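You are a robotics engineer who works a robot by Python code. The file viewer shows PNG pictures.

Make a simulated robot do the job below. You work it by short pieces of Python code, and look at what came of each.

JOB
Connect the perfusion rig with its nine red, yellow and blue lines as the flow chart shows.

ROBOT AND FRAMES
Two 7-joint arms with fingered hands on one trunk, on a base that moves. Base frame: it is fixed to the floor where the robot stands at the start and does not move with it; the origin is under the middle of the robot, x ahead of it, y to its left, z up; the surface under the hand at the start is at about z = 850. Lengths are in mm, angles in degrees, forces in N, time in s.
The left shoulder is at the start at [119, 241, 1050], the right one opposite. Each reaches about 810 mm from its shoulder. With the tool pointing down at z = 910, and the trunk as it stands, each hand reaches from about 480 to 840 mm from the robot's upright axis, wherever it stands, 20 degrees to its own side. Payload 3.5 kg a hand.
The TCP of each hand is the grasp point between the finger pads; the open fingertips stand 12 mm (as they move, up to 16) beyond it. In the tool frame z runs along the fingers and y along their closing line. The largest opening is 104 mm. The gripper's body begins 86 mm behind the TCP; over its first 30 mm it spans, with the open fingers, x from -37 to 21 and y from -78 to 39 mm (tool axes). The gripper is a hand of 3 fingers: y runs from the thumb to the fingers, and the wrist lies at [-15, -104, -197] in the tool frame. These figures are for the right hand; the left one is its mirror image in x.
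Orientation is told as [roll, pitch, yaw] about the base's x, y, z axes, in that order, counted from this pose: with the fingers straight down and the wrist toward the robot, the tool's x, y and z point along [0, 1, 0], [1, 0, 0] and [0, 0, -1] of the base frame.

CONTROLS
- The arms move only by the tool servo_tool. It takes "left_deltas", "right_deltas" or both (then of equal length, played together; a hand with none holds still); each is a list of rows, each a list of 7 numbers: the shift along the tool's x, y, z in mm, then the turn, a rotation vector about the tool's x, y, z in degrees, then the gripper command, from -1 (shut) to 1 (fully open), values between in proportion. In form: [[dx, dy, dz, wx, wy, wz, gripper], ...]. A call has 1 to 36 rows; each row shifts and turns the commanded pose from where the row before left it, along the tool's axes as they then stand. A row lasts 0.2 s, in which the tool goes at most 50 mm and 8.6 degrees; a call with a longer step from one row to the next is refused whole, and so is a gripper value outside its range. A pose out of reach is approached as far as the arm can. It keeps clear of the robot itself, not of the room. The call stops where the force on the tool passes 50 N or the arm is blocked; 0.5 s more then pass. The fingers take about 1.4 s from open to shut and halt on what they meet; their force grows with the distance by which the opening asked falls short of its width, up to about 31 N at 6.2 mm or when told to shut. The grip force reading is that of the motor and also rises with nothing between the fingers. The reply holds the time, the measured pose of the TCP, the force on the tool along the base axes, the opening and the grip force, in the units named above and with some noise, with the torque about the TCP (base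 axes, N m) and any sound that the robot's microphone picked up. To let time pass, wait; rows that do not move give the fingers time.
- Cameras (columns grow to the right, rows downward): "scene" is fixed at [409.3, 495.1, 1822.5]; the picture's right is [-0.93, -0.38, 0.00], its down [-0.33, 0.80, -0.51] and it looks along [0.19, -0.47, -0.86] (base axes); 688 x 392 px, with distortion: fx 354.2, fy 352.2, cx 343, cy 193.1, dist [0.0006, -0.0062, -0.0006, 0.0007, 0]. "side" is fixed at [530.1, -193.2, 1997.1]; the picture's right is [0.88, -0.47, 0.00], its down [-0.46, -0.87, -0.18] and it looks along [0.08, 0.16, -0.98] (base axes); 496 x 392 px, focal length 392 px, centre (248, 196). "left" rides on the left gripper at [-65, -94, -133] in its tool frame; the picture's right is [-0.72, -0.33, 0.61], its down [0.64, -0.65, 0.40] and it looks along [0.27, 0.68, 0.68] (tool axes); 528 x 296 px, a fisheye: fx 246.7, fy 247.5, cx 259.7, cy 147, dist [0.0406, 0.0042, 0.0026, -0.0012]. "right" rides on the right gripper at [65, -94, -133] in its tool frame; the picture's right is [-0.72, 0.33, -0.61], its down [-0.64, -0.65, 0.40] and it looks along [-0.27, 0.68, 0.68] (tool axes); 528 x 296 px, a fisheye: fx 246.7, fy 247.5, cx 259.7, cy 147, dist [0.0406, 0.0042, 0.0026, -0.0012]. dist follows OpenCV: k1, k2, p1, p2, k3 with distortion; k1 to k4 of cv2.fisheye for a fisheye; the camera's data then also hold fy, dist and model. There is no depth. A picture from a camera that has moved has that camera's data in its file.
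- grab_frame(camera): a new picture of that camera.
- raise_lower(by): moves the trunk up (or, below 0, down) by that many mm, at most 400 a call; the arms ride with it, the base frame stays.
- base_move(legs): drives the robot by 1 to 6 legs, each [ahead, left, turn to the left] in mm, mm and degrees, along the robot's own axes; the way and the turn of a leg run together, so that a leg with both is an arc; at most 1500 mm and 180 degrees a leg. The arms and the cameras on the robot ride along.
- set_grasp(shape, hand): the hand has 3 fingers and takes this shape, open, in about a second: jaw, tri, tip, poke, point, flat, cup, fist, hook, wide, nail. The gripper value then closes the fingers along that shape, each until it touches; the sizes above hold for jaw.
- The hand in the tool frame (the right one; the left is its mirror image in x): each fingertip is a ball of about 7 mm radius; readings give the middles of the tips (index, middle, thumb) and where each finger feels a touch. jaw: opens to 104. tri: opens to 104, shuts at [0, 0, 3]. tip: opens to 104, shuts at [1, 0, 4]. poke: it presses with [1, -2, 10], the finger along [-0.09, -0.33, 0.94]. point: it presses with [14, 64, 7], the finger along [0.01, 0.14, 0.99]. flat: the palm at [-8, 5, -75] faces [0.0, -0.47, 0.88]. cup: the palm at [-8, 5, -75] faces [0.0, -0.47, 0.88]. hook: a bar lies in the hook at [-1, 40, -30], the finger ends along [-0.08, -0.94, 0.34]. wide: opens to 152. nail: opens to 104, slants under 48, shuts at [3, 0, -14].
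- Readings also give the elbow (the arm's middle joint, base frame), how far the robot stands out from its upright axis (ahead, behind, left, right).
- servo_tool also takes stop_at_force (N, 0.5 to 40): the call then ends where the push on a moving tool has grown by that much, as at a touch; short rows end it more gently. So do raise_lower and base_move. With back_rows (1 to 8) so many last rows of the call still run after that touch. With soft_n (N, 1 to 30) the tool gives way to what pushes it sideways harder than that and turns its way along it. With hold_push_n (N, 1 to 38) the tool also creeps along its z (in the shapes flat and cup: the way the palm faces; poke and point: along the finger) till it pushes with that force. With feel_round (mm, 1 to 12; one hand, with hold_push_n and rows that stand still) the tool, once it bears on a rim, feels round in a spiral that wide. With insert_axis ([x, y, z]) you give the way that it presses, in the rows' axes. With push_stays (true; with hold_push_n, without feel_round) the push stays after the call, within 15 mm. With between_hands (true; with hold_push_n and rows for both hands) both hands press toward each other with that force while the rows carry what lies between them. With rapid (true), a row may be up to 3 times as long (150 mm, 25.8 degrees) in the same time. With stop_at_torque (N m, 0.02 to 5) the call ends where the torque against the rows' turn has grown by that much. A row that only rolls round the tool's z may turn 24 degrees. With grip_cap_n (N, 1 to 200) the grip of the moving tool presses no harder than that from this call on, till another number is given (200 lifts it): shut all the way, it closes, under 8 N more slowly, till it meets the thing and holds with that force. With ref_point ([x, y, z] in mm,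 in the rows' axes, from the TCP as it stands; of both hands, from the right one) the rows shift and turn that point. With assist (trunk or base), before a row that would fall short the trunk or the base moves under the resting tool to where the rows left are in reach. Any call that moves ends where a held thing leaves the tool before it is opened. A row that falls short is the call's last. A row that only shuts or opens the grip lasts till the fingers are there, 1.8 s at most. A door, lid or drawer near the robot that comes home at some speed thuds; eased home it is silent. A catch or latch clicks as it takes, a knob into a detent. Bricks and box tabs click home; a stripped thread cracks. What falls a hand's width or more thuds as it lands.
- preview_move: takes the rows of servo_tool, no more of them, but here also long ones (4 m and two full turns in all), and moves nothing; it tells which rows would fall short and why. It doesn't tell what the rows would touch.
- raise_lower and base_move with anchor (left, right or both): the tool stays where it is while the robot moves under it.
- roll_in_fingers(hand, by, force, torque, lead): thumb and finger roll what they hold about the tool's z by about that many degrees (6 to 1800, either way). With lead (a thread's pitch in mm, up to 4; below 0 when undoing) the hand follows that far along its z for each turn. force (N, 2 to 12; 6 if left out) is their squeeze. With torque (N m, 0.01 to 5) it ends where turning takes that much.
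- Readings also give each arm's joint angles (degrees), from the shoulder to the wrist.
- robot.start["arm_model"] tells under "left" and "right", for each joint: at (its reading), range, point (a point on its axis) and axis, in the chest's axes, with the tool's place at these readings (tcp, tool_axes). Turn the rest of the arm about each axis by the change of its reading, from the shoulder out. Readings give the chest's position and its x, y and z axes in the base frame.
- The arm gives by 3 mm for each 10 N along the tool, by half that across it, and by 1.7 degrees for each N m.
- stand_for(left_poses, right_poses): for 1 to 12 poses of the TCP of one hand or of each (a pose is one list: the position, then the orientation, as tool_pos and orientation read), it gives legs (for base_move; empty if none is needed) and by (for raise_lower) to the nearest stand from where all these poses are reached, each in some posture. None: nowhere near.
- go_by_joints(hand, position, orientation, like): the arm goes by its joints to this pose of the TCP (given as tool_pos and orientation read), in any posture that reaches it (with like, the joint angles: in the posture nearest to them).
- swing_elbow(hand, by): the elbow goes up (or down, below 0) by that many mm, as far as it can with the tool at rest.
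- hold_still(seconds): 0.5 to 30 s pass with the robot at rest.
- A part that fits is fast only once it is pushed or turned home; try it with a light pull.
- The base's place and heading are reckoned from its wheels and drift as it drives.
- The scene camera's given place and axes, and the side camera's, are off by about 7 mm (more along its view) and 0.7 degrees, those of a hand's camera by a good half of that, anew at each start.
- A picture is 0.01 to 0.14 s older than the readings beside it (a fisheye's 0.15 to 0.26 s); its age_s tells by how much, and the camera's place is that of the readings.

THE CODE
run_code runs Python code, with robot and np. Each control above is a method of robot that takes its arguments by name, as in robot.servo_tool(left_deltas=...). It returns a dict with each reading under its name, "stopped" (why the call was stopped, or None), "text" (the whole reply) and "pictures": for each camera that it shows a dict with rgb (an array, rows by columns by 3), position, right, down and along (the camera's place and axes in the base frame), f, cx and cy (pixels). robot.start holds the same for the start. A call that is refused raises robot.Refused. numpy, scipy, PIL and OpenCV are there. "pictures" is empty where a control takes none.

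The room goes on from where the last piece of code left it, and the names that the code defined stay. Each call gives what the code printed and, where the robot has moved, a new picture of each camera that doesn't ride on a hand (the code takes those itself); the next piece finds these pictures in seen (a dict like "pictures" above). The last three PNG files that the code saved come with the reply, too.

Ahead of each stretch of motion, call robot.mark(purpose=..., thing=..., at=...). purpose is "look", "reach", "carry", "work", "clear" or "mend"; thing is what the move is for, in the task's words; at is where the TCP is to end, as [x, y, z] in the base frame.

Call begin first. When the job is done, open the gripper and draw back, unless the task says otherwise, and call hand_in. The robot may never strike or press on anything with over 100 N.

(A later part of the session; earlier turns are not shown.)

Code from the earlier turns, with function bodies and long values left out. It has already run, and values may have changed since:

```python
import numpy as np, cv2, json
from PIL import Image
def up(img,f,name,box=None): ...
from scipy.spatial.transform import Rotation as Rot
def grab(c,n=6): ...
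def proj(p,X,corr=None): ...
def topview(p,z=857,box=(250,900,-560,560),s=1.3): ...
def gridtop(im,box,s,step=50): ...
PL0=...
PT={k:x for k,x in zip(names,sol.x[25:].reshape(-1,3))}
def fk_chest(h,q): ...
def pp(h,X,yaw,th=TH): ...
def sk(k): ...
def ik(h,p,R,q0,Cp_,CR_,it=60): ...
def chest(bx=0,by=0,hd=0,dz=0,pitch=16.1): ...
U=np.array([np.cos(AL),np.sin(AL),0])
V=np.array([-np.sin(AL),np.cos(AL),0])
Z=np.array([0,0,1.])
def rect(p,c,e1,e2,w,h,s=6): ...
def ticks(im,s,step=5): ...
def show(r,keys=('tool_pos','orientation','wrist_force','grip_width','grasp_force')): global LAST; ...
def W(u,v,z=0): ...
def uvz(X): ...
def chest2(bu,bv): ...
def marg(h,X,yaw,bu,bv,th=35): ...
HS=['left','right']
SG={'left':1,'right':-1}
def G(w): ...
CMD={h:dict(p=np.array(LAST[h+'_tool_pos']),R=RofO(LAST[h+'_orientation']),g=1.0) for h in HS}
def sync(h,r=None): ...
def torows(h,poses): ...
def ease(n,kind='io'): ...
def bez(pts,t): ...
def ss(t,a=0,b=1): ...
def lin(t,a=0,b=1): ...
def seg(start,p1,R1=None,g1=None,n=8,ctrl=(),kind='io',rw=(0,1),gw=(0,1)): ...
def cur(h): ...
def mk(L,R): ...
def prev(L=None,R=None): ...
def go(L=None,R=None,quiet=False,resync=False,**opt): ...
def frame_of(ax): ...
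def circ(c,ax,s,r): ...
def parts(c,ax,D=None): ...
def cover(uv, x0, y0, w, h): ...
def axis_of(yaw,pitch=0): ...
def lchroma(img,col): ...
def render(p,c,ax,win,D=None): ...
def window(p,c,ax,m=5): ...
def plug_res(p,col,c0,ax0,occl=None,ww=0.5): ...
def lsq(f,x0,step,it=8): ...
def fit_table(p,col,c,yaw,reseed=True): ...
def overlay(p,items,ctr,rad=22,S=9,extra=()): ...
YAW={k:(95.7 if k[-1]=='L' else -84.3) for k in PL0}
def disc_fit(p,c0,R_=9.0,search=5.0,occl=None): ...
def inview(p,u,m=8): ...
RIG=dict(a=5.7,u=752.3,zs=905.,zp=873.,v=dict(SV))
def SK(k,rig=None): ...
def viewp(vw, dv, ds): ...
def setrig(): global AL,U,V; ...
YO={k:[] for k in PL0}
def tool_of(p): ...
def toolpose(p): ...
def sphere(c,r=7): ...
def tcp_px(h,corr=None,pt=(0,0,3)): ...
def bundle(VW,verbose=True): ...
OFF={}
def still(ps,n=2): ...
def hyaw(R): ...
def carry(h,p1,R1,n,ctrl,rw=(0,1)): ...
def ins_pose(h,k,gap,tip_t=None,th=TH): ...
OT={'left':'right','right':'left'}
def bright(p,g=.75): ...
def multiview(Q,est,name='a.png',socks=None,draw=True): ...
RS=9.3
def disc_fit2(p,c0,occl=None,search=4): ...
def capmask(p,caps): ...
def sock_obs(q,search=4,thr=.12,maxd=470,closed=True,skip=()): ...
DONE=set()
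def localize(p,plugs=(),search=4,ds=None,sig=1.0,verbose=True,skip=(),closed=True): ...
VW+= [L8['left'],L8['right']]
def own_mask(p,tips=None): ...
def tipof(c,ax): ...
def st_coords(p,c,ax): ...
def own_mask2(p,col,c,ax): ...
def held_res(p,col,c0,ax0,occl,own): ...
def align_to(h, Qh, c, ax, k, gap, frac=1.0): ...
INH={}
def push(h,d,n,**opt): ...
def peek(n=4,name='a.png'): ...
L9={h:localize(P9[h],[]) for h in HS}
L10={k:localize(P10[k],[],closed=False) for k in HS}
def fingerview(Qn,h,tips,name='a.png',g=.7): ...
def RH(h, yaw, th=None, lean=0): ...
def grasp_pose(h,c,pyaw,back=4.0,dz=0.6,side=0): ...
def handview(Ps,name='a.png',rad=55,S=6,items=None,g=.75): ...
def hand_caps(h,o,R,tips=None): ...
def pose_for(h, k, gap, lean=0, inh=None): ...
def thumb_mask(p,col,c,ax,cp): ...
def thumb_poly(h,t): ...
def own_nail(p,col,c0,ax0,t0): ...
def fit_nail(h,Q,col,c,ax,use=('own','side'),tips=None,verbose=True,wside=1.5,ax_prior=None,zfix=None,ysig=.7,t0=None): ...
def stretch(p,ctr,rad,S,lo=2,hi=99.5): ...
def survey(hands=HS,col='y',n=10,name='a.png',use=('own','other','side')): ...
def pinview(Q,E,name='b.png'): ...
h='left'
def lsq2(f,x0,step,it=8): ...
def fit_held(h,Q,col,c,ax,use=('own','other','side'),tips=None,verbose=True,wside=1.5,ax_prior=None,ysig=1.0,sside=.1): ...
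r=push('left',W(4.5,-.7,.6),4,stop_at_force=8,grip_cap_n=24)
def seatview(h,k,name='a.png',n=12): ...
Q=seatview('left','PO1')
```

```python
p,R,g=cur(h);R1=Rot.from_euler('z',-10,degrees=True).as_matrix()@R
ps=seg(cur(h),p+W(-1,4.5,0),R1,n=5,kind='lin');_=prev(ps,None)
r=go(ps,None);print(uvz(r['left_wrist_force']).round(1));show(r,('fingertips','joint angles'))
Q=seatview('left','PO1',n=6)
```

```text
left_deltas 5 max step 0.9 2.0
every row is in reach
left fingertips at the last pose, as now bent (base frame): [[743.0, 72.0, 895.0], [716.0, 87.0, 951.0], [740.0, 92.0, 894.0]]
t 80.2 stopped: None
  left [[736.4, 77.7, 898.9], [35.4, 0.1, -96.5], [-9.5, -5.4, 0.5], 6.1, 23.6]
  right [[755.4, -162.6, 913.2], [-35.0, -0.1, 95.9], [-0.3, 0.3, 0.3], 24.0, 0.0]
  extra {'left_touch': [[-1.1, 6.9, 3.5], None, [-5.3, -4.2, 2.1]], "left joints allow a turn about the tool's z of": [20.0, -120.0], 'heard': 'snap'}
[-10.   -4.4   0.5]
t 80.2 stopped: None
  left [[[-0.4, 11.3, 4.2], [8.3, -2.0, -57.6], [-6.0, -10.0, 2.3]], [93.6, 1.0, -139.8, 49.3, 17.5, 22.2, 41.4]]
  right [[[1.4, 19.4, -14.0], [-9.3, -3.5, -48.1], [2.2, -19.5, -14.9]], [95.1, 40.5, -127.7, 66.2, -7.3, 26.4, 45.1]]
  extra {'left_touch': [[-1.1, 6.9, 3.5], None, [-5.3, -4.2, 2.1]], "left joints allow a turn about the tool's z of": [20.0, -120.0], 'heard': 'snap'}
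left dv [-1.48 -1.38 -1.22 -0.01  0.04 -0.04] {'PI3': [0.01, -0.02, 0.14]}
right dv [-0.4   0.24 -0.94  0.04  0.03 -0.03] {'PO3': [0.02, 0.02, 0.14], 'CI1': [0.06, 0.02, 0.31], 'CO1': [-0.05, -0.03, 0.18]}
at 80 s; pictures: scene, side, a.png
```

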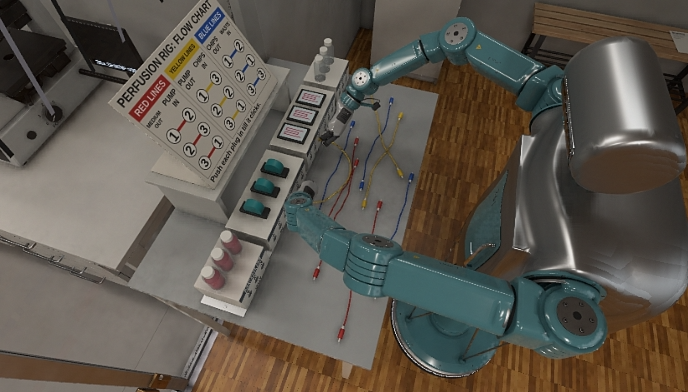

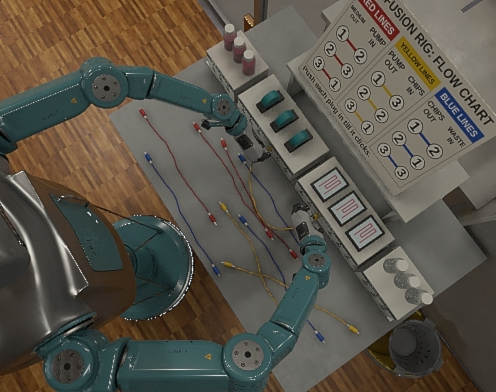

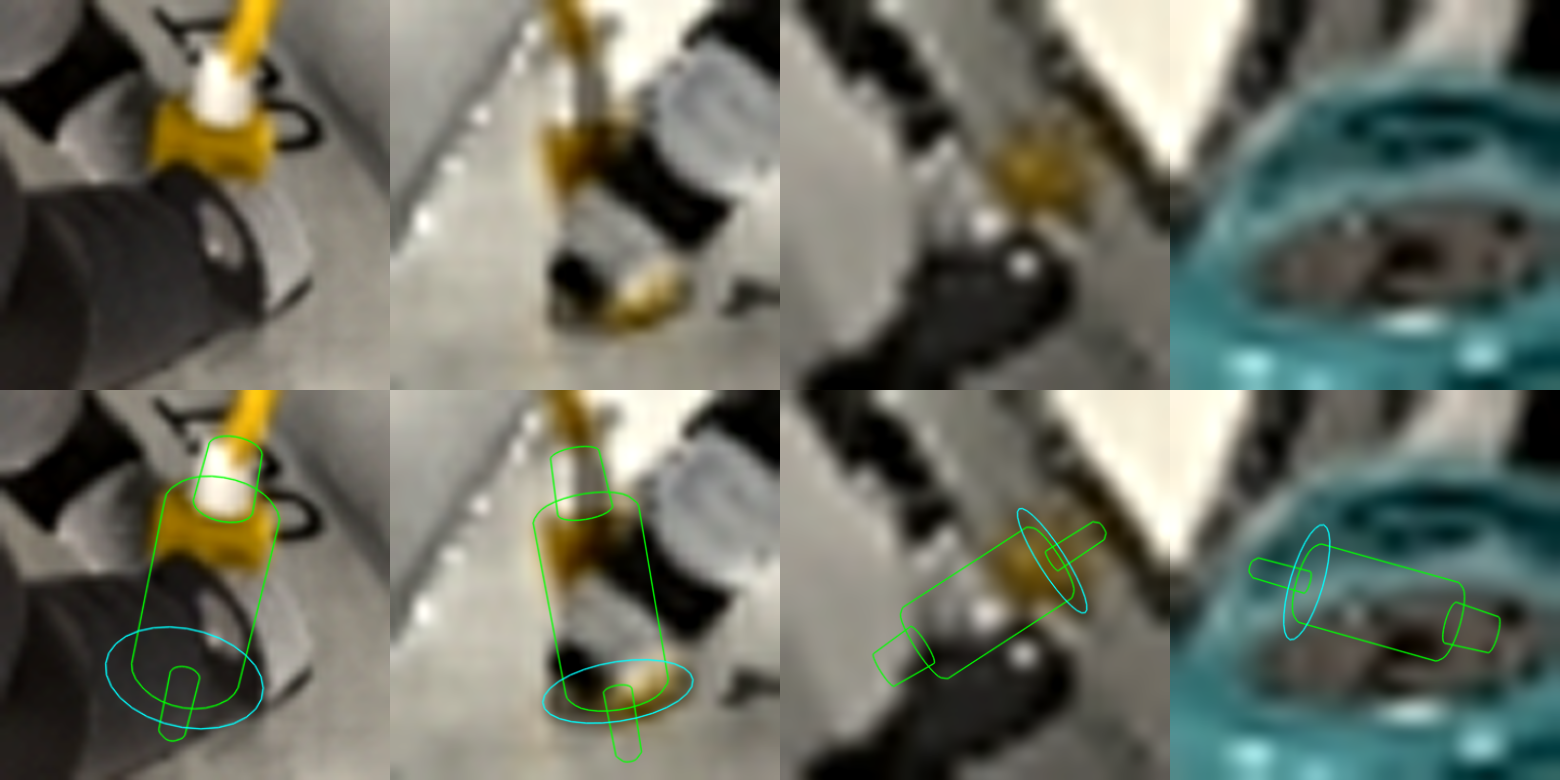

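```python
p,R,g=cur(h);R1=Rot.from_euler('z',8,degrees=True).as_matrix()@R
r=go(still(seg(cur(h),p+W(-9,-3,0),R1,n=4,kind='lin'),2),None);print('pull',uvz(r['left_mean force']).round(1))
DONE.add('PO1')
if uvz(r['left_mean force'])[0]>1.2:
    p,R,g=cur(h);p=p+U*1.5
    robot.mark(purpose='clear',thing='yellow plug in pump OUT 1',at=(p+W(-15,0,32)).tolist())
    ps=[(p,R,G(20))]+seg((p,R,G(20)),p+W(-15,0,32),RH(h,-84.2,35),n=4,ctrl=[p+Z*22])
    r=go(ps,None);INH.pop('left')
Pc={c:grab(c,10) for c in ['left','right','side','scene']}
box=(400,790,-420,380)
Image.fromarray(np.vstack([gridtop(topview(bright(Pc[c]),857,box,1.9),box,1.9) for c in ['scene','side']])).save('a.png')
up(np.vstack([bright(Pc['left'])['rgb'],bright(Pc['right'])['rgb']]),2.8,'c.png')
```

```text
t 81.5 stopped: None
  left [[734.1, 76.8, 898.0], [36.0, 0.5, -88.3], [2.7, -5.0, -2.4], 5.1, 24.0]
  right [[756.2, -162.8, 913.4], [-34.8, 0.0, 96.0], [-0.7, -0.7, 0.1], 24.0, 0.0]
  extra {'left_mean force': [2.19, -4.49, -1.98], 'left_touch': [[-0.5, 6.8, 3.7], None, [-3.0, -4.5, 2.5]], 'right_mean force': [-0.35, 0.19, 0.37], "left joints allow a turn about the tool's z of": [40.0, -150.0]}
pull [ 1.7 -4.7 -2. ]
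t 83.0 stopped: None
  left [[721.2, 76.5, 931.9], [35.2, 0.1, -84.0], [0.4, 0.8, 0.3], 20.7, 0.1]
  right [[755.8, -162.5, 913.6], [-34.8, 0.0, 96.0], [0.7, -0.5, -0.4], 24.0, 0.1]
  extra {"left joints allow a turn about the tool's z of": [60.0, -160.0]}
at 83 s; pictures: scene, side, a.png, c.png
```

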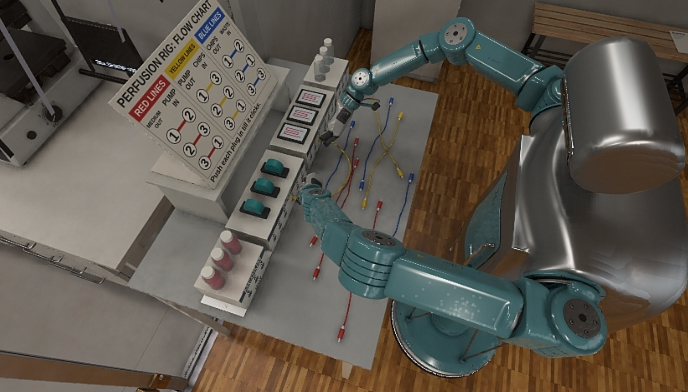

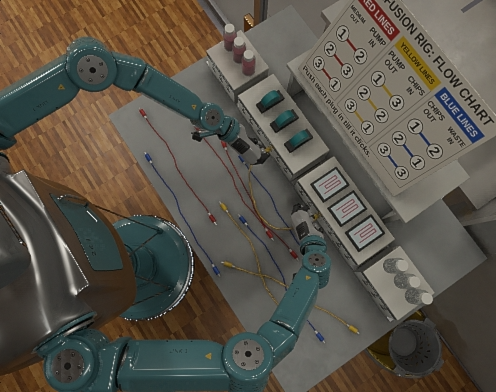

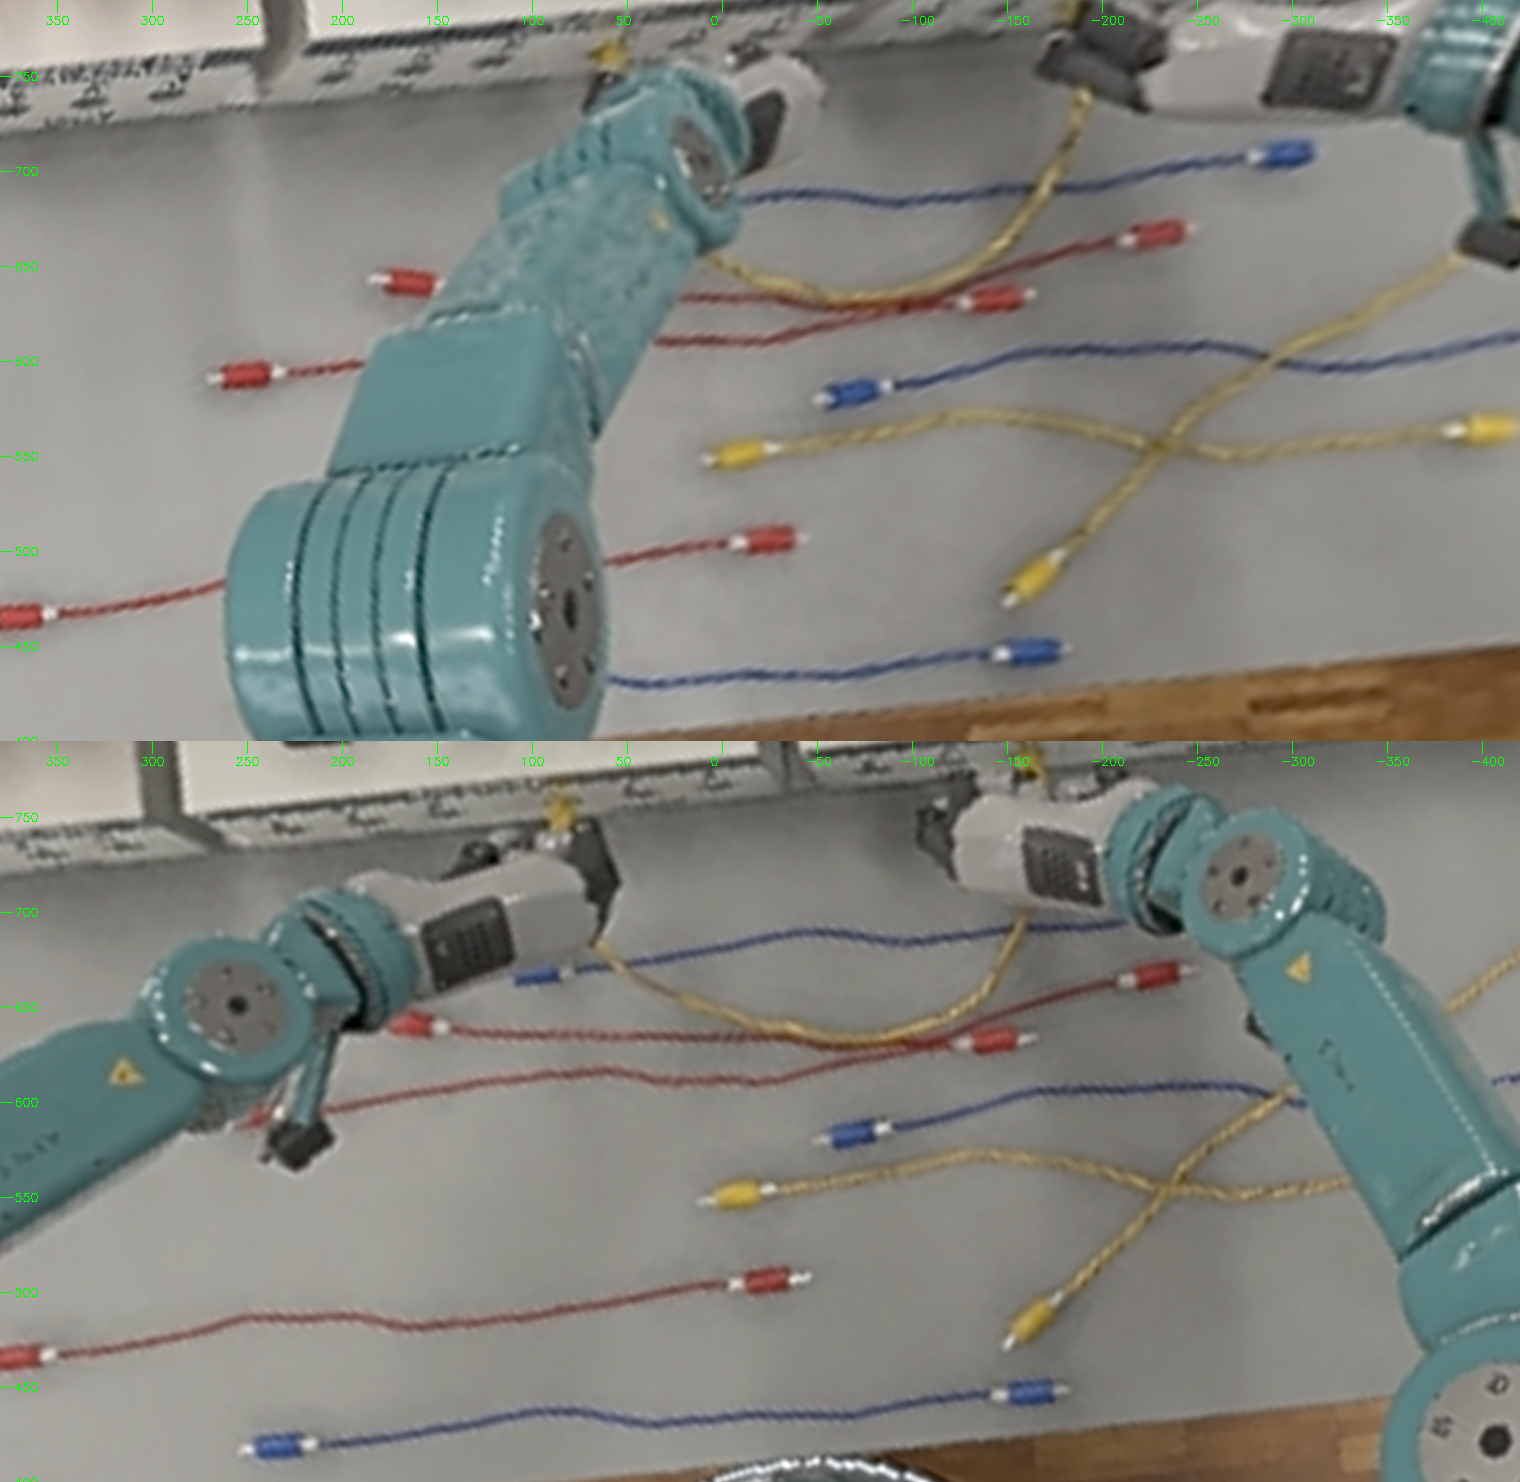

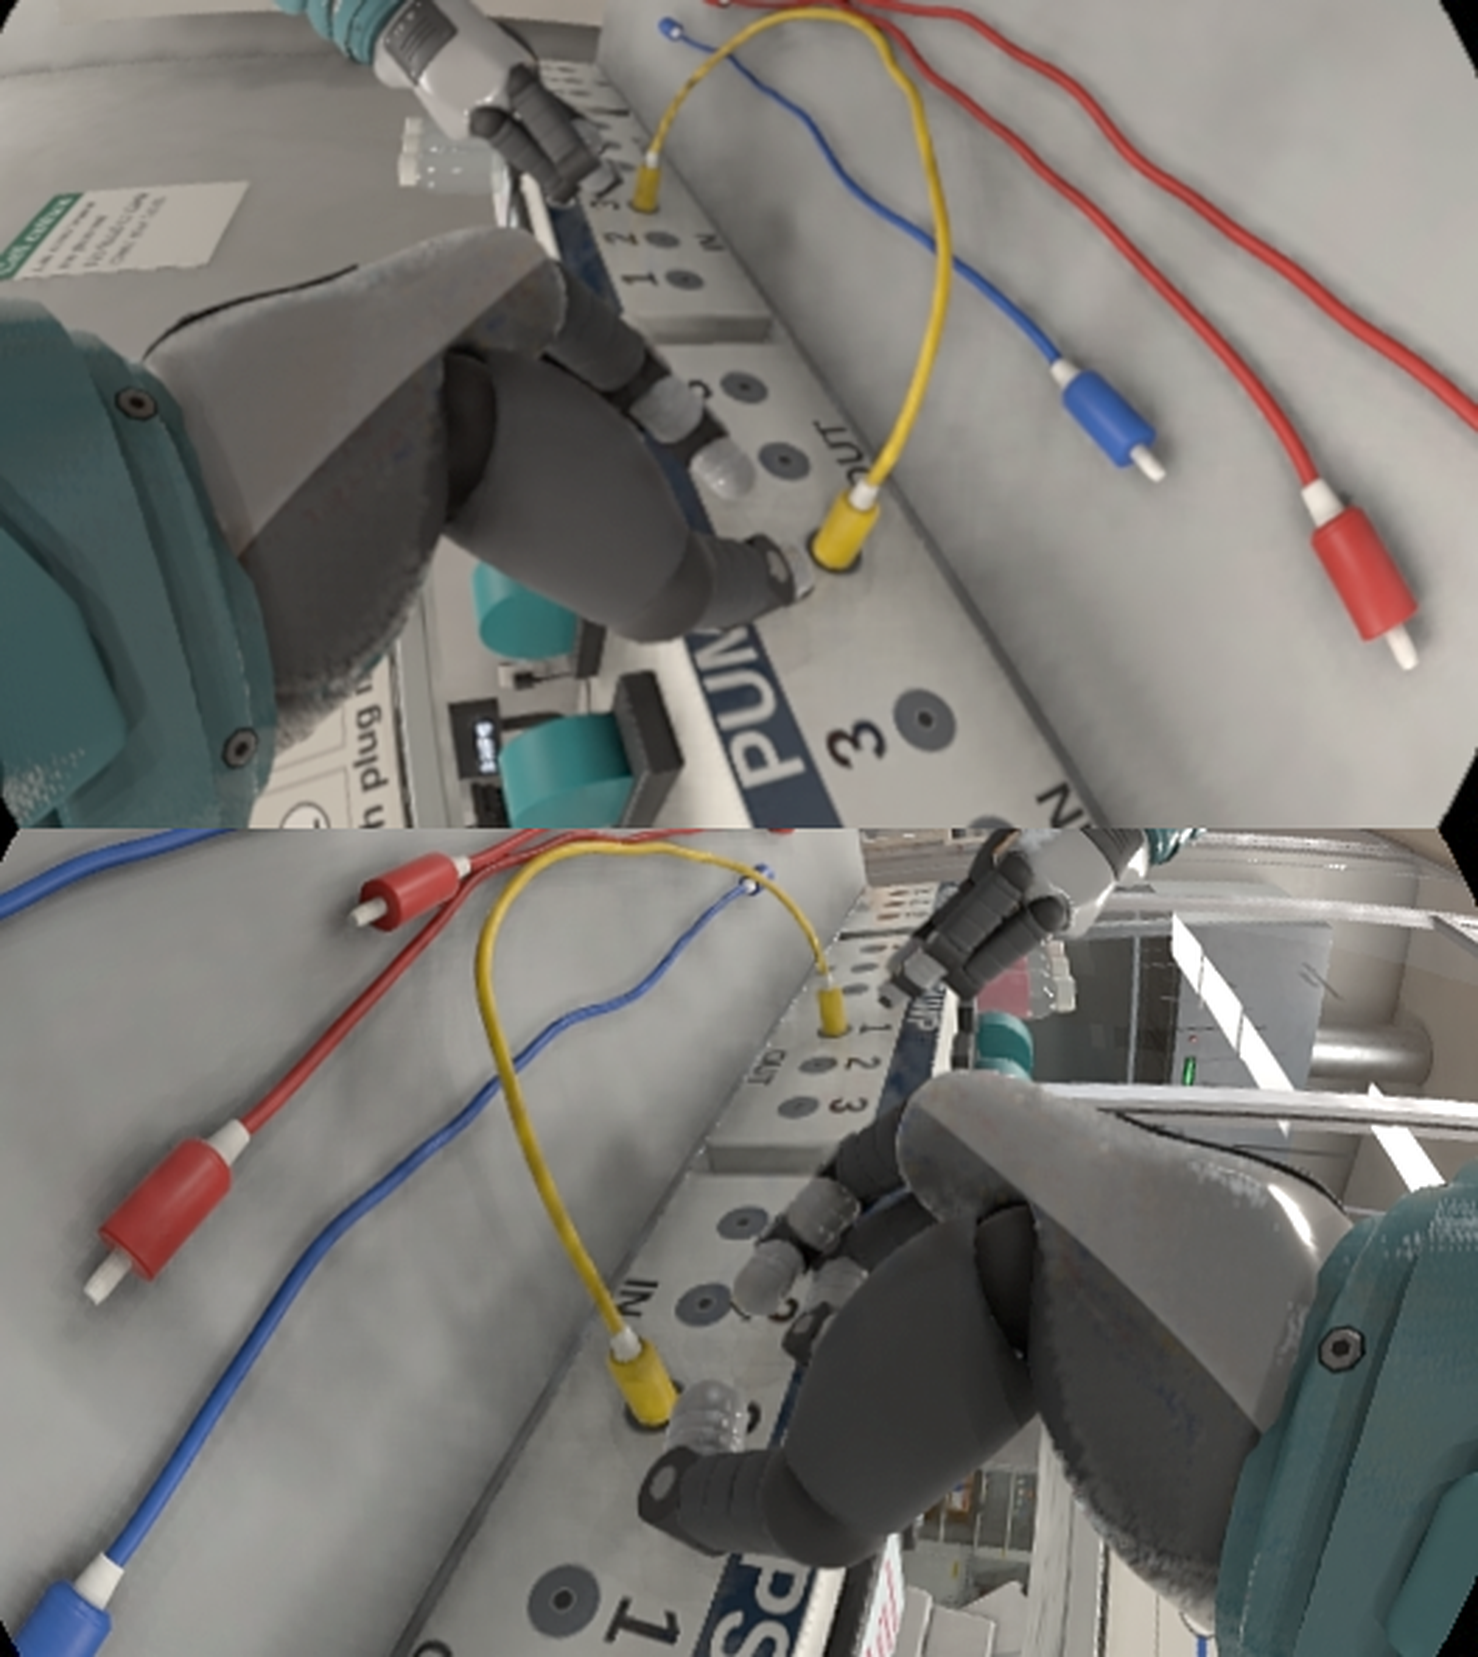

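```python
Lc={k:localize(Pc[k],[],closed=False) for k in HS};Qc=dict(Pc);Qc.update({k:Lc[k]['q'] for k in HS});VW+=[Lc['left'],Lc['right']]
for v_ in VW[-2:]: pass
for k,cs_ in (('R2R',['right','side','scene']),('R2L',['scene']),('R1R',['right','side','scene']),('R1L',['left','scene']),('B1L',['left']),('B2L',['side','scene'])):
    for c_ in cs_:
        c,yaw,e=fit_table(Qc[c_],k[0].lower(),PT[k],YAW[k],False);print(k,c_,uvz(c).round(1),round(yaw,1),round(e,1),'was',uvz(PT[k]).round(1))
Image.fromarray(np.hstack([ticks(rect(bright(Qc[c_]),W(614,-207,852.5),-V,-U,120,120,6),6) for c_ in ('right','side')])).save('a.png')
```

```text
left dv [ 0.23  0.13  0.33 -0.02 -0.02 -0.17] {'PI3': [-0.07, -0.05, 0.14], 'PO2': [0.07, 0.12, 0.12], 'PO3': [0.04, 0.03, 0.12], 'CI1': [-0.04, -0.08, 0.12], 'CI2': [-0.03, -0.03, 0.12], 'CO1': [-0.01, -0.09, 0.25]}
right dv [ 0.26  1.52 -0.53 -0.03  0.   -0.1 ] {'PI2': [0.0, 0.05, 0.26], 'PI3': [-0.11, 0.19, 0.25], 'PO2': [-0.23, 0.06, 0.18], 'PO3': [0.06, -0.04, 0.12], 'CI1': [0.08, 0.18, 0.31], 'CI2': [0.29, -0.1, 0.25], 'CO1': [-0.09, -0.04, 0.19]}
R2R right [ 615.5 -205.2  856.8] -85.2 2.7 was [ 615.  -206.7  856.8]
R2R side [ 616.4 -206.2  856.8] -88.0 1.5 was [ 615.  -206.7  856.8]
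R2R scene [ 615.5 -206.1  856.8] -82.4 1.6 was [ 615.  -206.7  856.8]
R2L scene [615.2 189.3 856.8] 96.1 1.0 was [615.3 189.5 856.8]
R1R right [ 640.5 -294.6  856.8] -78.9 1.6 was [ 640.3 -294.8  856.8]
R1R side [ 640.3 -295.2  856.8] -80.0 0.7 was [ 640.3 -294.8  856.8]
R1R scene [ 640.  -294.8  856.8] -72.0 0.6 was [ 640.3 -294.8  856.8]
R1L left [654.7  97.9 856.8] 83.9 1.3 was [655.3 101.1 856.8]
R1L scene [654.9  98.7 856.8] 83.4 1.5 was [655.3 101.1 856.8]
B1L left [675.5  29.7 856.8] 95.2 1.3 was [675.5  29.5 856.8]
B2L side [ 573.2 -127.7  856.8] 100.6 0.8 was [ 573.1 -127.7  856.8]
B2L scene [ 573.1 -127.5  856.8] 101.1 0.8 was [ 573.1 -127.7  856.8]
at 83 s; pictures: a.png
```

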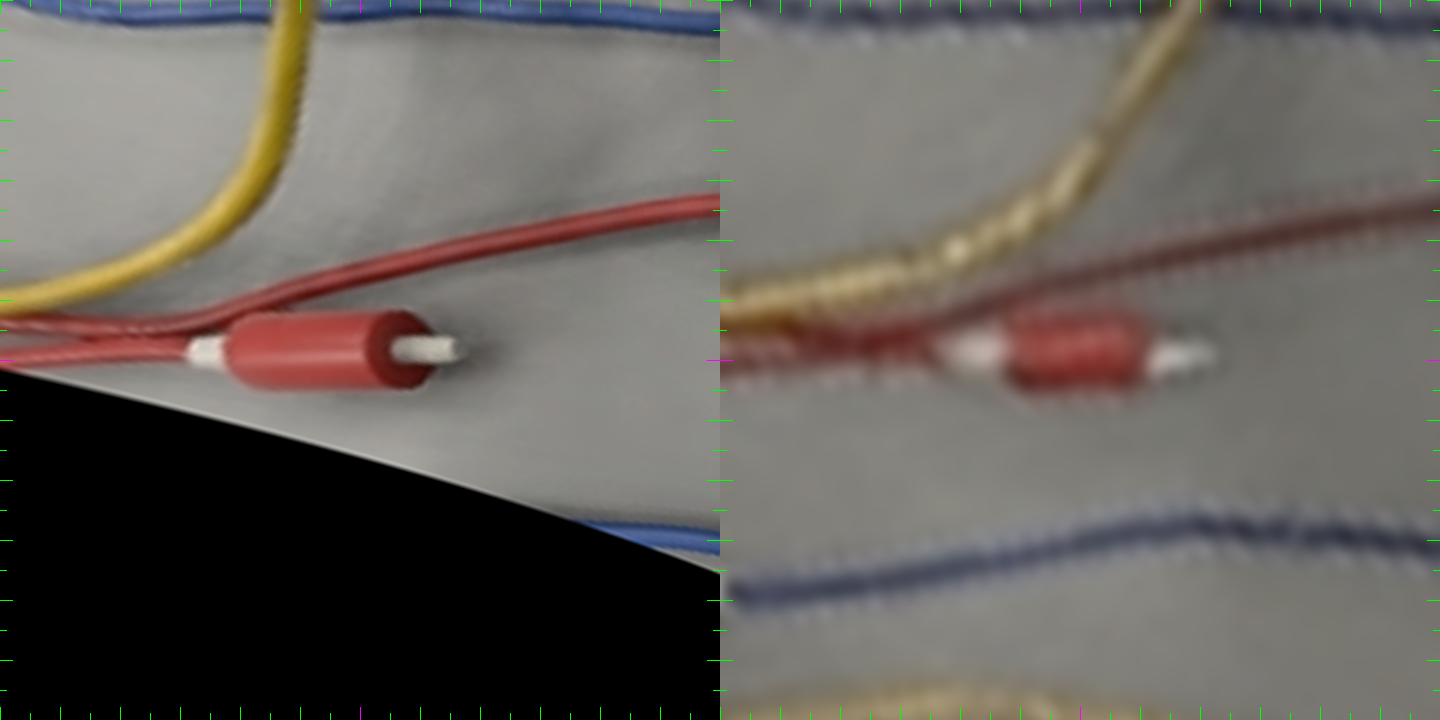

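```python
VW+=[L9['left'],L9['right'],L10['left'],L10['right']]
PT['Y1R']=W(701.6,-225.2,857)
DS=bundle(VW)
CUR={k:(PT[k].copy(),float(np.median([y for j,y in YO[k]]))) for k in PL0}
CUR['R2R']=(W(615.8,-205.8,RIG['zp']),-85.);CUR['R1L']=(W(654.8,98.2,RIG['zp']),83.8);CUR['R1R']=(W(640.4,-294.8,RIG['zp']),-79.3)
TH=35
PIN={'right':np.array([0.5,-.6,3.5]),'left':np.array([-.5,-.6,3.5])}
def grasp_pose(h,c,pyaw,back=3.5,side=0):
    R=RH(h,pyaw-90*SG[h]);p=np.array(c)-axis_of(pyaw)*back+R[:,1]*side-R@PIN[h];p[2]=RIG['zp']+4.3;return p,R
INH0={h:(np.array([1.5*SG[h],-1.2,6.8]),RH(h,5.8-90*SG[h]).T@U) for h in HS}
def longprev(L=None,R=None):
    r=robot.preview_move(**mk(L,R));print([l for l in r['text'].split('\n') if 'fingertips' not in l])
for h in HS: OFF[h]=toolpose(localize(Pc[h],[],closed=False,verbose=False)['q'])[0]-CMD[h]['p'];print(OFF[h])
ps={}
for h,k,s in (('left','R2L','M3'),('right','R2R','PI1')):
    gp,gR=grasp_pose(h,*CUR[k]);p1,R1=pose_for(h,s,-18,inh=INH0[h]);R2=Rot.from_euler('z',-10*SG[h],degrees=True).as_matrix()@R1
    ps[h]=[(gp+Z*60,gR,0),(gp,gR,0),(gp+Z*60,gR,0),(p1-U*30+V*SG[h]*50,R1,0),(p1+V*SG[h]*50*(h=='left'),R2,0)]
longprev(ps['left'],ps['right'])
```

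```text
0 scene 42 rms 0.21 dv [ 0.  0. -0.  0.  0.  0.]
1 side 40 rms 0.28 dv [ 0. -0.  0. -0. -0. -0.]
2 left 38 rms 0.22 dv [-0.48  0.13 -0.52  0.05  0.07 -0.03]
3 right 45 rms 0.2 dv [ 0.29 -0.27  0.82 -0.06 -0.1   0.02]
4 left 25 rms 0.06 dv [-0.21  0.24 -0.61 -0.03  0.04  0.05]
5 right 9 rms 0.05 dv [ 0.33  0.34  1.16  0.04 -0.05  0.05]
6 left 25 rms 0.06 dv [-0.21 -1.31 -0.06 -0.01  0.03 -0.03]
7 right 9 rms 0.03 dv [ 1.02  0.33 -0.16  0.02 -0.09  0.06]
8 left 9 rms 0.08 dv [ 0.78  0.36 -0.95 -0.03 -0.01  0.09]
9 right 10 rms 0.06 dv [ 0.07  0.84  1.08 -0.01 -0.03 -0.03]
10 left 4 rms 0.05 dv [-0.28  0.68  1.1   0.02 -0.02  0.02]
11 right 5 rms 0.08 dv [-0.13 -0.1  -0.26 -0.04  0.04  0.01]
12 left 5 rms 0.1 dv [-0.86 -0.24 -0.64 -0.07  0.03  0.04]
13 right 6 rms 0.12 dv [ 0.76 -1.19 -0.39 -0.01  0.   -0.1 ]
14 left 6 rms 0.05 dv [ 0.52  0.22  0.33  0.01 -0.02 -0.06]
15 right 7 rms 0.13 dv [ 0.44  0.67 -0.34 -0.01 -0.   -0.08]
16 left 4 rms 0.07 dv [-1.11 -0.64  0.26 -0.    0.01 -0.1 ]
17 right 4 rms 0.08 dv [ 0.08  0.27 -1.12 -0.05  0.02 -0.  ]
18 left 5 rms 0.04 dv [-1.01 -0.51  0.39  0.01  0.   -0.08]
19 right 3 rms 0.04 dv [-0.22 -0.27  0.1   0.01  0.   -0.01]
cams [[-5.3   4.84 -6.15 -0.41 -0.05 -1.08]
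 [ 2.02  2.43 -8.49  0.01  0.21  0.04]
 [-1.    5.93 -4.17 -0.5   0.24  0.2 ]
 [-0.06  1.83  1.75 -0.14  0.58 -0.01]] 
sd [0.41 0.46 0.52 0.09 0.05 0.06 0.39 0.45 0.53 0.09 0.05 0.06] 
ds [[ 0.    0.    0.  ]
 [ 2.32  1.41 -0.16]]
{'a': 5.82, 'u': 755.66, 'zs': 891.65, 'zp': 856.63, 'v': {'M1': 303.8, 'M2': 263.8, 'M3': 223.8, 'PI1': 139.0, 'PI2': 99.0, 'PI3': 59.0, 'PO1': -0.8, 'PO2': -40.8, 'PO3': -80.8, 'CI1': -160.6, 'CI2': -200.6, 'CI3': -240.6, 'CO1': -300.4, 'CO2': -340.4, 'CO3': -380.4, 'W1': -465.2, 'W2': -505.2, 'W3': -545.2}}
tip [array([-0.4,  0.7]), array([-0.2,  0.5])]
[ 3.64651126  0.4453624  -0.16921748]
[ 2.23688818  0.36552134 -0.27590645]
['right hand would fall short: row 5 (row 5: joint 2, 3 at its end (1 is at the shoulder); short by 8.0 mm and 1.0 degrees; the last pose is in reach with the trunk moved by -100.0 mm; with assist the robot looks for a place from which the rows are in reach)']
at 83 s; pictures: scene, side
```

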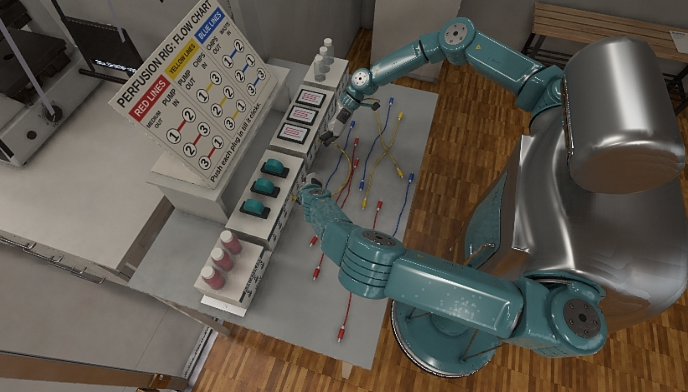

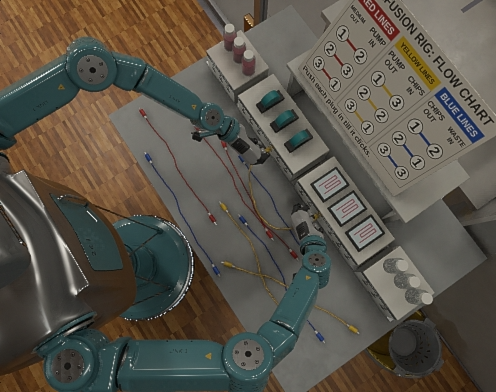

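```python
BASE=[108.2,18.6]
def line_poses(ln,a,b,shift):
    ps={}
    for h,k,s in (('left',ln+'L',a),('right',ln+'R',b)):
        gp,gR=grasp_pose(h,*CUR[k]);p1,R1=pose_for(h,s,-22,inh=INH0[h]);R2=Rot.from_euler('z',-14*SG[h],degrees=True).as_matrix()@R1
        ps[h]=[(q-shift,Q_,0) for q,Q_ in [(gp+Z*60,gR),(gp-4*Z,gR),(gp+Z*60-U*30,gR),(p1-U*40,R1),(p1,R2)]]
    return ps
def test_stand(bu,bv,lines):
    out=[]
    for ln,a,b in lines:
        ps=line_poses(ln,a,b,W(bu-BASE[0],bv-BASE[1]));s=ln+':'
        for h in HS:
            t=robot.preview_move(**mk(ps[h] if h=='left' else None,ps[h] if h=='right' else None))['text'].split('\n')[0]
            s+=' '+h[0]+('=ok' if 'every row' in t else '='+t[t.find('short:')+7:][:75])
        out.append(s)
    print(bu,bv,' || '.join(out))
for bu,bv in [(108,60),(140,50),(140,80),(170,50),(170,90),(140,120)]:
    test_stand(bu,bv,[('R2','M3','PI1'),('R1','M2','PI3'),('R3','M1','PI2')])
```

```text
108 60 R2: l=ok r=row 4, 5 (row 4: the arm would meet the other arm; short by 17.0 mm and 4.0 || R1: l=ok r=ok || R3: l=ok r=row 5 (row 5: the arm would meet the other arm; short by 21.0 mm and 7.0 de
140 50 R2: l=ok r=row 5 (row 5: the arm would meet the other arm; short by 35.0 mm and 12.0 d || R1: l=ok r=ok || R3: l=ok r=ok
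140 80 R2: l=ok r=row 5 (row 5: the arm would meet the other arm; short by 9.0 mm and 3.0 deg || R1: l=ok r=ok || R3: l=ok r=ok
170 50 R2: l=ok r=row 5 (row 5: the arm would meet the other arm; short by 11.0 mm and 4.0 de || R1: l=ok r=ok || R3: l=row 3, 4 (row 3: joint 4, 6 at its end (1 is at the shoulder); short by 8.0 r=row 3, 4 (row 3: the arm would meet the robot's body; short by 41.0 mm and 
170 90 R2: l=ok r=ok || R1: l=ok r=ok || R3: l=ok r=row 3, 4 (row 3: the arm would meet the robot's body; short by 31.0 mm and 
140 120 R2: l=ok r=ok || R1: l=ok r=ok || R3: l=ok r=ok
at 83 s; pictures: scene, side
```

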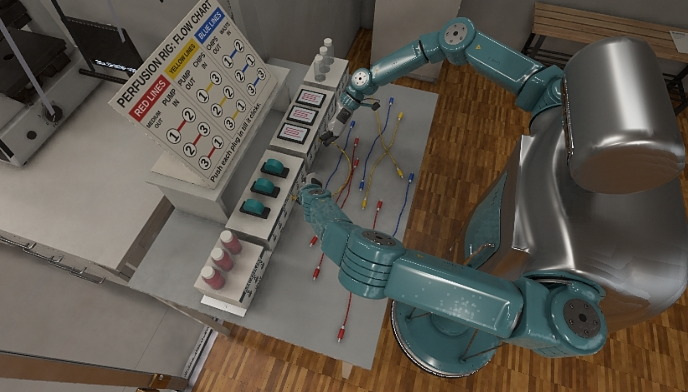

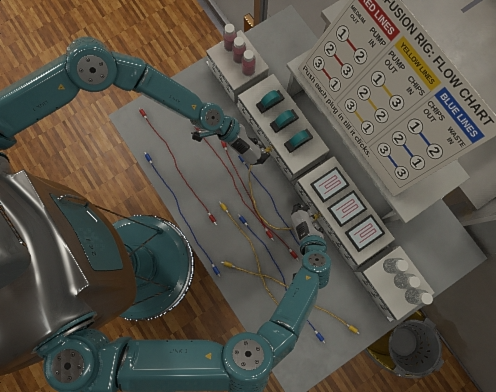

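```python
test_stand(138,104,[('R2','M3','PI1'),('R1','M2','PI3'),('R3','M1','PI2')])
def approach(h,target,R1,g1,n=14,zc=None,back=25):
    p0=CMD[h]['p'];zc=zc or max(p0[2],target[2])+25
    c1=p0*.75+target*.25-U*back;c1[2]=zc;c2=p0*.15+target*.85;c2[2]=zc
    return seg(cur(h),target,R1,g1,n,[c1,c2],'io',(0.02,.98),(0,.6))
def show_path(ps): print(np.array([np.r_[uvz(p),hyaw(R)] for p,R,g in ps]).round().astype(int).tolist())
GP={'left':grasp_pose('left',*CUR['R2L']),'right':grasp_pose('right',*CUR['R2R'])}
LAND=GP['right'][0]+W(-4,-36,0)
DB=W(30,85)
robot.mark(purpose='reach',thing='plugs of the middle red line',at=GP['left'][0].tolist())
r=robot.set_grasp(shape='tip',hand='right');CMD['right']['g']=1.;show(r,('tool_pos','wrist_force','touch'))
path={'left':approach('left',GP['left'][0]+40*Z-DB-OFF['left'],GP['left'][1],G(26)),'right':approach('right',LAND+40*Z-DB-OFF['right'],GP['right'][1],G(18))}
for h in HS: show_path(path[h])
longprev(path['left'],path['right'])
```

```text
138 104 R2: l=ok r=ok || R1: l=ok r=ok || R3: l=ok r=ok
t 83.9 stopped: None
  left [[721.3, 76.6, 931.7], [0.0, -0.2, 0.4], None]
  right [[755.9, -162.4, 913.8], [0.4, 0.1, -0.2], None]
[[718, 6, 934, -82], [708, 10, 938, -77], [696, 16, 941, -71], [683, 24, 944, -64], [668, 33, 946, -56], [654, 44, 947, -48], [639, 54, 946, -39], [626, 65, 943, -30], [614, 74, 938, -22], [604, 82, 931, -14], [596, 89, 924, -7], [590, 94, 915, -1], [586, 97, 908, 4], [583, 99, 901, 6]]
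[[726, -243, 916, 94], [716, -247, 919, 89], [703, -252, 923, 82], [689, -259, 926, 75], [674, -266, 928, 67], [658, -275, 930, 59], [642, -284, 930, 50], [627, -293, 928, 42], [614, -301, 925, 33], [603, -308, 921, 26], [595, -313, 916, 18], [588, -317, 911, 12], [583, -320, 906, 7], [580, -322, 901, 5]]
['every row is in reach']
at 84 s; pictures: scene, side
```

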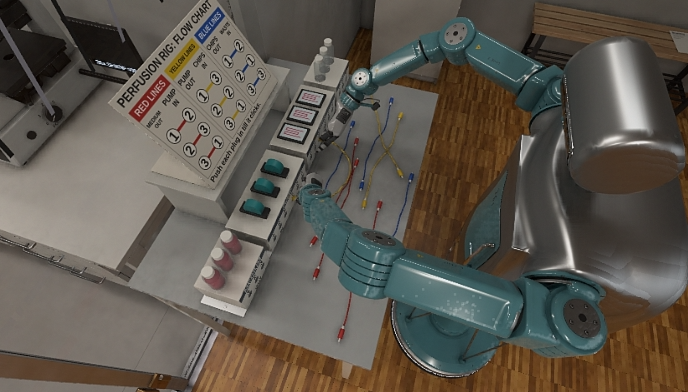

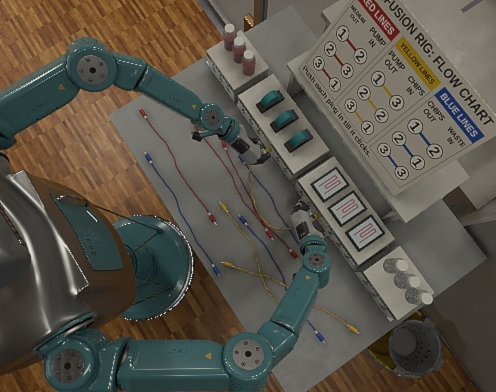

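```python
import inspect
from PIL import Image
ps={c:grab(c,4) for c in ['side','scene']}
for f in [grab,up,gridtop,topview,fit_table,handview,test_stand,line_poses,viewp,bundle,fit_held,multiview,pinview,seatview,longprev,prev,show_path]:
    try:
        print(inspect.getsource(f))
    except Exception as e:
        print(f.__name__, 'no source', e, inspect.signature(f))
```

```text
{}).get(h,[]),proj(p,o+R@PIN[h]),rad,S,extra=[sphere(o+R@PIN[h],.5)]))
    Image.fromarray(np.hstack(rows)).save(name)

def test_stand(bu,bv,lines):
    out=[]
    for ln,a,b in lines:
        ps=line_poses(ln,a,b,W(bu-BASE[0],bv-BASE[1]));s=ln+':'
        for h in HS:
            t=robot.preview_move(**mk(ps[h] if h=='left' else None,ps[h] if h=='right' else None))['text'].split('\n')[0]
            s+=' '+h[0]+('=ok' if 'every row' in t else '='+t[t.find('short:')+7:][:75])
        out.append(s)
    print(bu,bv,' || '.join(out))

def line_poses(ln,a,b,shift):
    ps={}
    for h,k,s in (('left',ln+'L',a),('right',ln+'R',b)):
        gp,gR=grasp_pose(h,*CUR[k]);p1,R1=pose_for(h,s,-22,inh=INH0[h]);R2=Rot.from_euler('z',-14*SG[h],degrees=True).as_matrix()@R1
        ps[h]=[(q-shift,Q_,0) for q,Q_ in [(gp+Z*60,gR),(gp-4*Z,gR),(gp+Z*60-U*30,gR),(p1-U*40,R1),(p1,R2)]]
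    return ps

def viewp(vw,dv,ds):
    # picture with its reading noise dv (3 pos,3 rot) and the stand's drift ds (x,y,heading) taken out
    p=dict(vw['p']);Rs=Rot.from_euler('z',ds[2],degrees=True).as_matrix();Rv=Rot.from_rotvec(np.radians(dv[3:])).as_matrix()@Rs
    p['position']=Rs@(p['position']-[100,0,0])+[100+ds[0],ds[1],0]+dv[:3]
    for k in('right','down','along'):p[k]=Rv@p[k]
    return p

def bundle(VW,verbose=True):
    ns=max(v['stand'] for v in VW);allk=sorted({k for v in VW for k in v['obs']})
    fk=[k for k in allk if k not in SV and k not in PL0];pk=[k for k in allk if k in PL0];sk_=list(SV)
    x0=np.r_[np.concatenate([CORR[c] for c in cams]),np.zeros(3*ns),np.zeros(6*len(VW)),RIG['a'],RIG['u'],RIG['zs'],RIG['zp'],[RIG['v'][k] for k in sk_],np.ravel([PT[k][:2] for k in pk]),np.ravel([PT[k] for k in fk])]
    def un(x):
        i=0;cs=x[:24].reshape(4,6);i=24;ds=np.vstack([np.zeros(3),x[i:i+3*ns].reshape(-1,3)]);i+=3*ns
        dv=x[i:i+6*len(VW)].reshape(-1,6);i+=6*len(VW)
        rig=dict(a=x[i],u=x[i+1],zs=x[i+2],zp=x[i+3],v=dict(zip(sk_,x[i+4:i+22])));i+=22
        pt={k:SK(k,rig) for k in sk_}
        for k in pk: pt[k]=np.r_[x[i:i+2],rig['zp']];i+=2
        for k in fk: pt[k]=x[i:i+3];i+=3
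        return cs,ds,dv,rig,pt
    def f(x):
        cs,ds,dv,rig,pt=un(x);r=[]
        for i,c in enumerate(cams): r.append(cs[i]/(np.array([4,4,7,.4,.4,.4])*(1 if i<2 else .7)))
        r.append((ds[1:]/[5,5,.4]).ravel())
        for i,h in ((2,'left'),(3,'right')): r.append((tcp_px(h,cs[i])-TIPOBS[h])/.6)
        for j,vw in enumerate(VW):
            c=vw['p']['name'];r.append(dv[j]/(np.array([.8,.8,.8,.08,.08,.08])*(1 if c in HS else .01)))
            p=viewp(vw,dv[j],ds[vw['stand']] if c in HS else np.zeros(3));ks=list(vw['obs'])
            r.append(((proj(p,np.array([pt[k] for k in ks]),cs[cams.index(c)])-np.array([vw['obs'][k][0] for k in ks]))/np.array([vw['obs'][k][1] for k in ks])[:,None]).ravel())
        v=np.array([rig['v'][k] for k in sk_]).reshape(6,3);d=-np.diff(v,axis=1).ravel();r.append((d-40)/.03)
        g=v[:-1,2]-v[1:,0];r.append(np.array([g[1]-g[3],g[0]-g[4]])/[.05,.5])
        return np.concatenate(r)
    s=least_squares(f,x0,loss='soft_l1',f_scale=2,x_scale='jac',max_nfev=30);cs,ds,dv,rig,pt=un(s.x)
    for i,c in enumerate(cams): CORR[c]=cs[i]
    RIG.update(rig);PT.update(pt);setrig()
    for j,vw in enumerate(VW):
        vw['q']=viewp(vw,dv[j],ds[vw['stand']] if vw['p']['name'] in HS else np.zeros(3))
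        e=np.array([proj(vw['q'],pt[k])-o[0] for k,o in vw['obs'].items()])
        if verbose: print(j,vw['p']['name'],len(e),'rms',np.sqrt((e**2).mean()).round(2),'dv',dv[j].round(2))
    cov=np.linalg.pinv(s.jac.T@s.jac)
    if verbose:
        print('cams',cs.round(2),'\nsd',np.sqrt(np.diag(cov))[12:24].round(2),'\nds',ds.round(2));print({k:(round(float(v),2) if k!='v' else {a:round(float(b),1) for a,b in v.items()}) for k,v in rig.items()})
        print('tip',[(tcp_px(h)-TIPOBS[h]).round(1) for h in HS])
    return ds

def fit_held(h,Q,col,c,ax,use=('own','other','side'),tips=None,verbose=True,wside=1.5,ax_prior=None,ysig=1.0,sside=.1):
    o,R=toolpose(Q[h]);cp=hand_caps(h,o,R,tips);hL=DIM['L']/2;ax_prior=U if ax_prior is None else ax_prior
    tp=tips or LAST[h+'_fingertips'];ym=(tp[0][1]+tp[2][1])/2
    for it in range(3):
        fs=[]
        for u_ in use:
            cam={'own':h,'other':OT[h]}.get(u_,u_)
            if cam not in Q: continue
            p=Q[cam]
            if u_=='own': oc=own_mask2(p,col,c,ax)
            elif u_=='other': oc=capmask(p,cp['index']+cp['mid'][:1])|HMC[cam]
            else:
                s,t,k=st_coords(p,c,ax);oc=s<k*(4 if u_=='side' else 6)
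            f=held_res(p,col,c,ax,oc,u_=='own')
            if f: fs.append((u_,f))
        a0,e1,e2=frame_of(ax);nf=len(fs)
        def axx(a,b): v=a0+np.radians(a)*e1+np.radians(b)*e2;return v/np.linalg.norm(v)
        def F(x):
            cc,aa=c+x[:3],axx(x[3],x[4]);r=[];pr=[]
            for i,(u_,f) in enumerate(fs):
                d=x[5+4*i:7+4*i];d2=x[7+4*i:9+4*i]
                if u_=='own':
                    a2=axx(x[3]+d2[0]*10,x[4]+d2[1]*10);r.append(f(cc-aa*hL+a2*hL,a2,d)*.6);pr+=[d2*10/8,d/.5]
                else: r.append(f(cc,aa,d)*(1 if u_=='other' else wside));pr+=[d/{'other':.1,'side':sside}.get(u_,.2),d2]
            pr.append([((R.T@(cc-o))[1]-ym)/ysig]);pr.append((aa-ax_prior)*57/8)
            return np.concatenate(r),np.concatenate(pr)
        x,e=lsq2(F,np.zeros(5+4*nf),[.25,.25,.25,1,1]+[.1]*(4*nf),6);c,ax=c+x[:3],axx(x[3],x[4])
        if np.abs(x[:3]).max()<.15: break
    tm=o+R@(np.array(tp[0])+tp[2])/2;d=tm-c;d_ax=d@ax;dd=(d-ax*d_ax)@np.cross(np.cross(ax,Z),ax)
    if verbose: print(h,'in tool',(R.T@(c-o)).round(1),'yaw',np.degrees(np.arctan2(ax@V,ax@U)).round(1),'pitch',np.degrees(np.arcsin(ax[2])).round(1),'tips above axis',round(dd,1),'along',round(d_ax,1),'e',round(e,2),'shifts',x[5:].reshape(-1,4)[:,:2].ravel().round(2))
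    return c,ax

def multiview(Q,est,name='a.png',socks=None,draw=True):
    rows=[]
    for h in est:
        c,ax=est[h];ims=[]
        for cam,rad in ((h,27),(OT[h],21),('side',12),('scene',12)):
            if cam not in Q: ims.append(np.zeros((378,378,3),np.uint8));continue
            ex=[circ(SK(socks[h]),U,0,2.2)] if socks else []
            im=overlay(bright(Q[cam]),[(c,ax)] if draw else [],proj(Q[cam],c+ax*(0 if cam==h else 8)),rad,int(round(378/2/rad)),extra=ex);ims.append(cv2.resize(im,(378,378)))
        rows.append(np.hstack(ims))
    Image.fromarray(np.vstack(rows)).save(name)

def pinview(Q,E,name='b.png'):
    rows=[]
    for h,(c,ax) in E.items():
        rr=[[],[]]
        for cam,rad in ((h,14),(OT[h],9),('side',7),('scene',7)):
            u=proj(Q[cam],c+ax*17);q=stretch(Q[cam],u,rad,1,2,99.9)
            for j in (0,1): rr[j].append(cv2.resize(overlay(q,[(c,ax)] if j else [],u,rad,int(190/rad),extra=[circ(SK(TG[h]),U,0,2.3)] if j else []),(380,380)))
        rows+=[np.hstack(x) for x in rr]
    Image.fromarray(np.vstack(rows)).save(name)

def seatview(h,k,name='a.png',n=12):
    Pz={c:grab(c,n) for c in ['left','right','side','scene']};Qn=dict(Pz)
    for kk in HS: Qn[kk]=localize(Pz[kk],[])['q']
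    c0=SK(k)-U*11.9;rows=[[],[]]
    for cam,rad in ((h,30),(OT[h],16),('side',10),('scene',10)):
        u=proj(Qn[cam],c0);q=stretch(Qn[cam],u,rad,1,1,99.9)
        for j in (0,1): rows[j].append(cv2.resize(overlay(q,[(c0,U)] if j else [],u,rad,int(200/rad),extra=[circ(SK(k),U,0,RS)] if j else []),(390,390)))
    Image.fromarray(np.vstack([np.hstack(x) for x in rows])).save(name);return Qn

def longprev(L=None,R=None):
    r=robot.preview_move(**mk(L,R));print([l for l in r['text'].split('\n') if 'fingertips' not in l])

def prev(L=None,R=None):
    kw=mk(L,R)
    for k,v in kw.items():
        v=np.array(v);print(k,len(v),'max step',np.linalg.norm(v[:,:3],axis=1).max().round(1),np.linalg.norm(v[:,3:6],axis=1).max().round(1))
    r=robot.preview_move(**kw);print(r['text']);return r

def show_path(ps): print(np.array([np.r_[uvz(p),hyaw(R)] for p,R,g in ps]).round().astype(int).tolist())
at 84 s; pictures: none, as the robot has not moved
```

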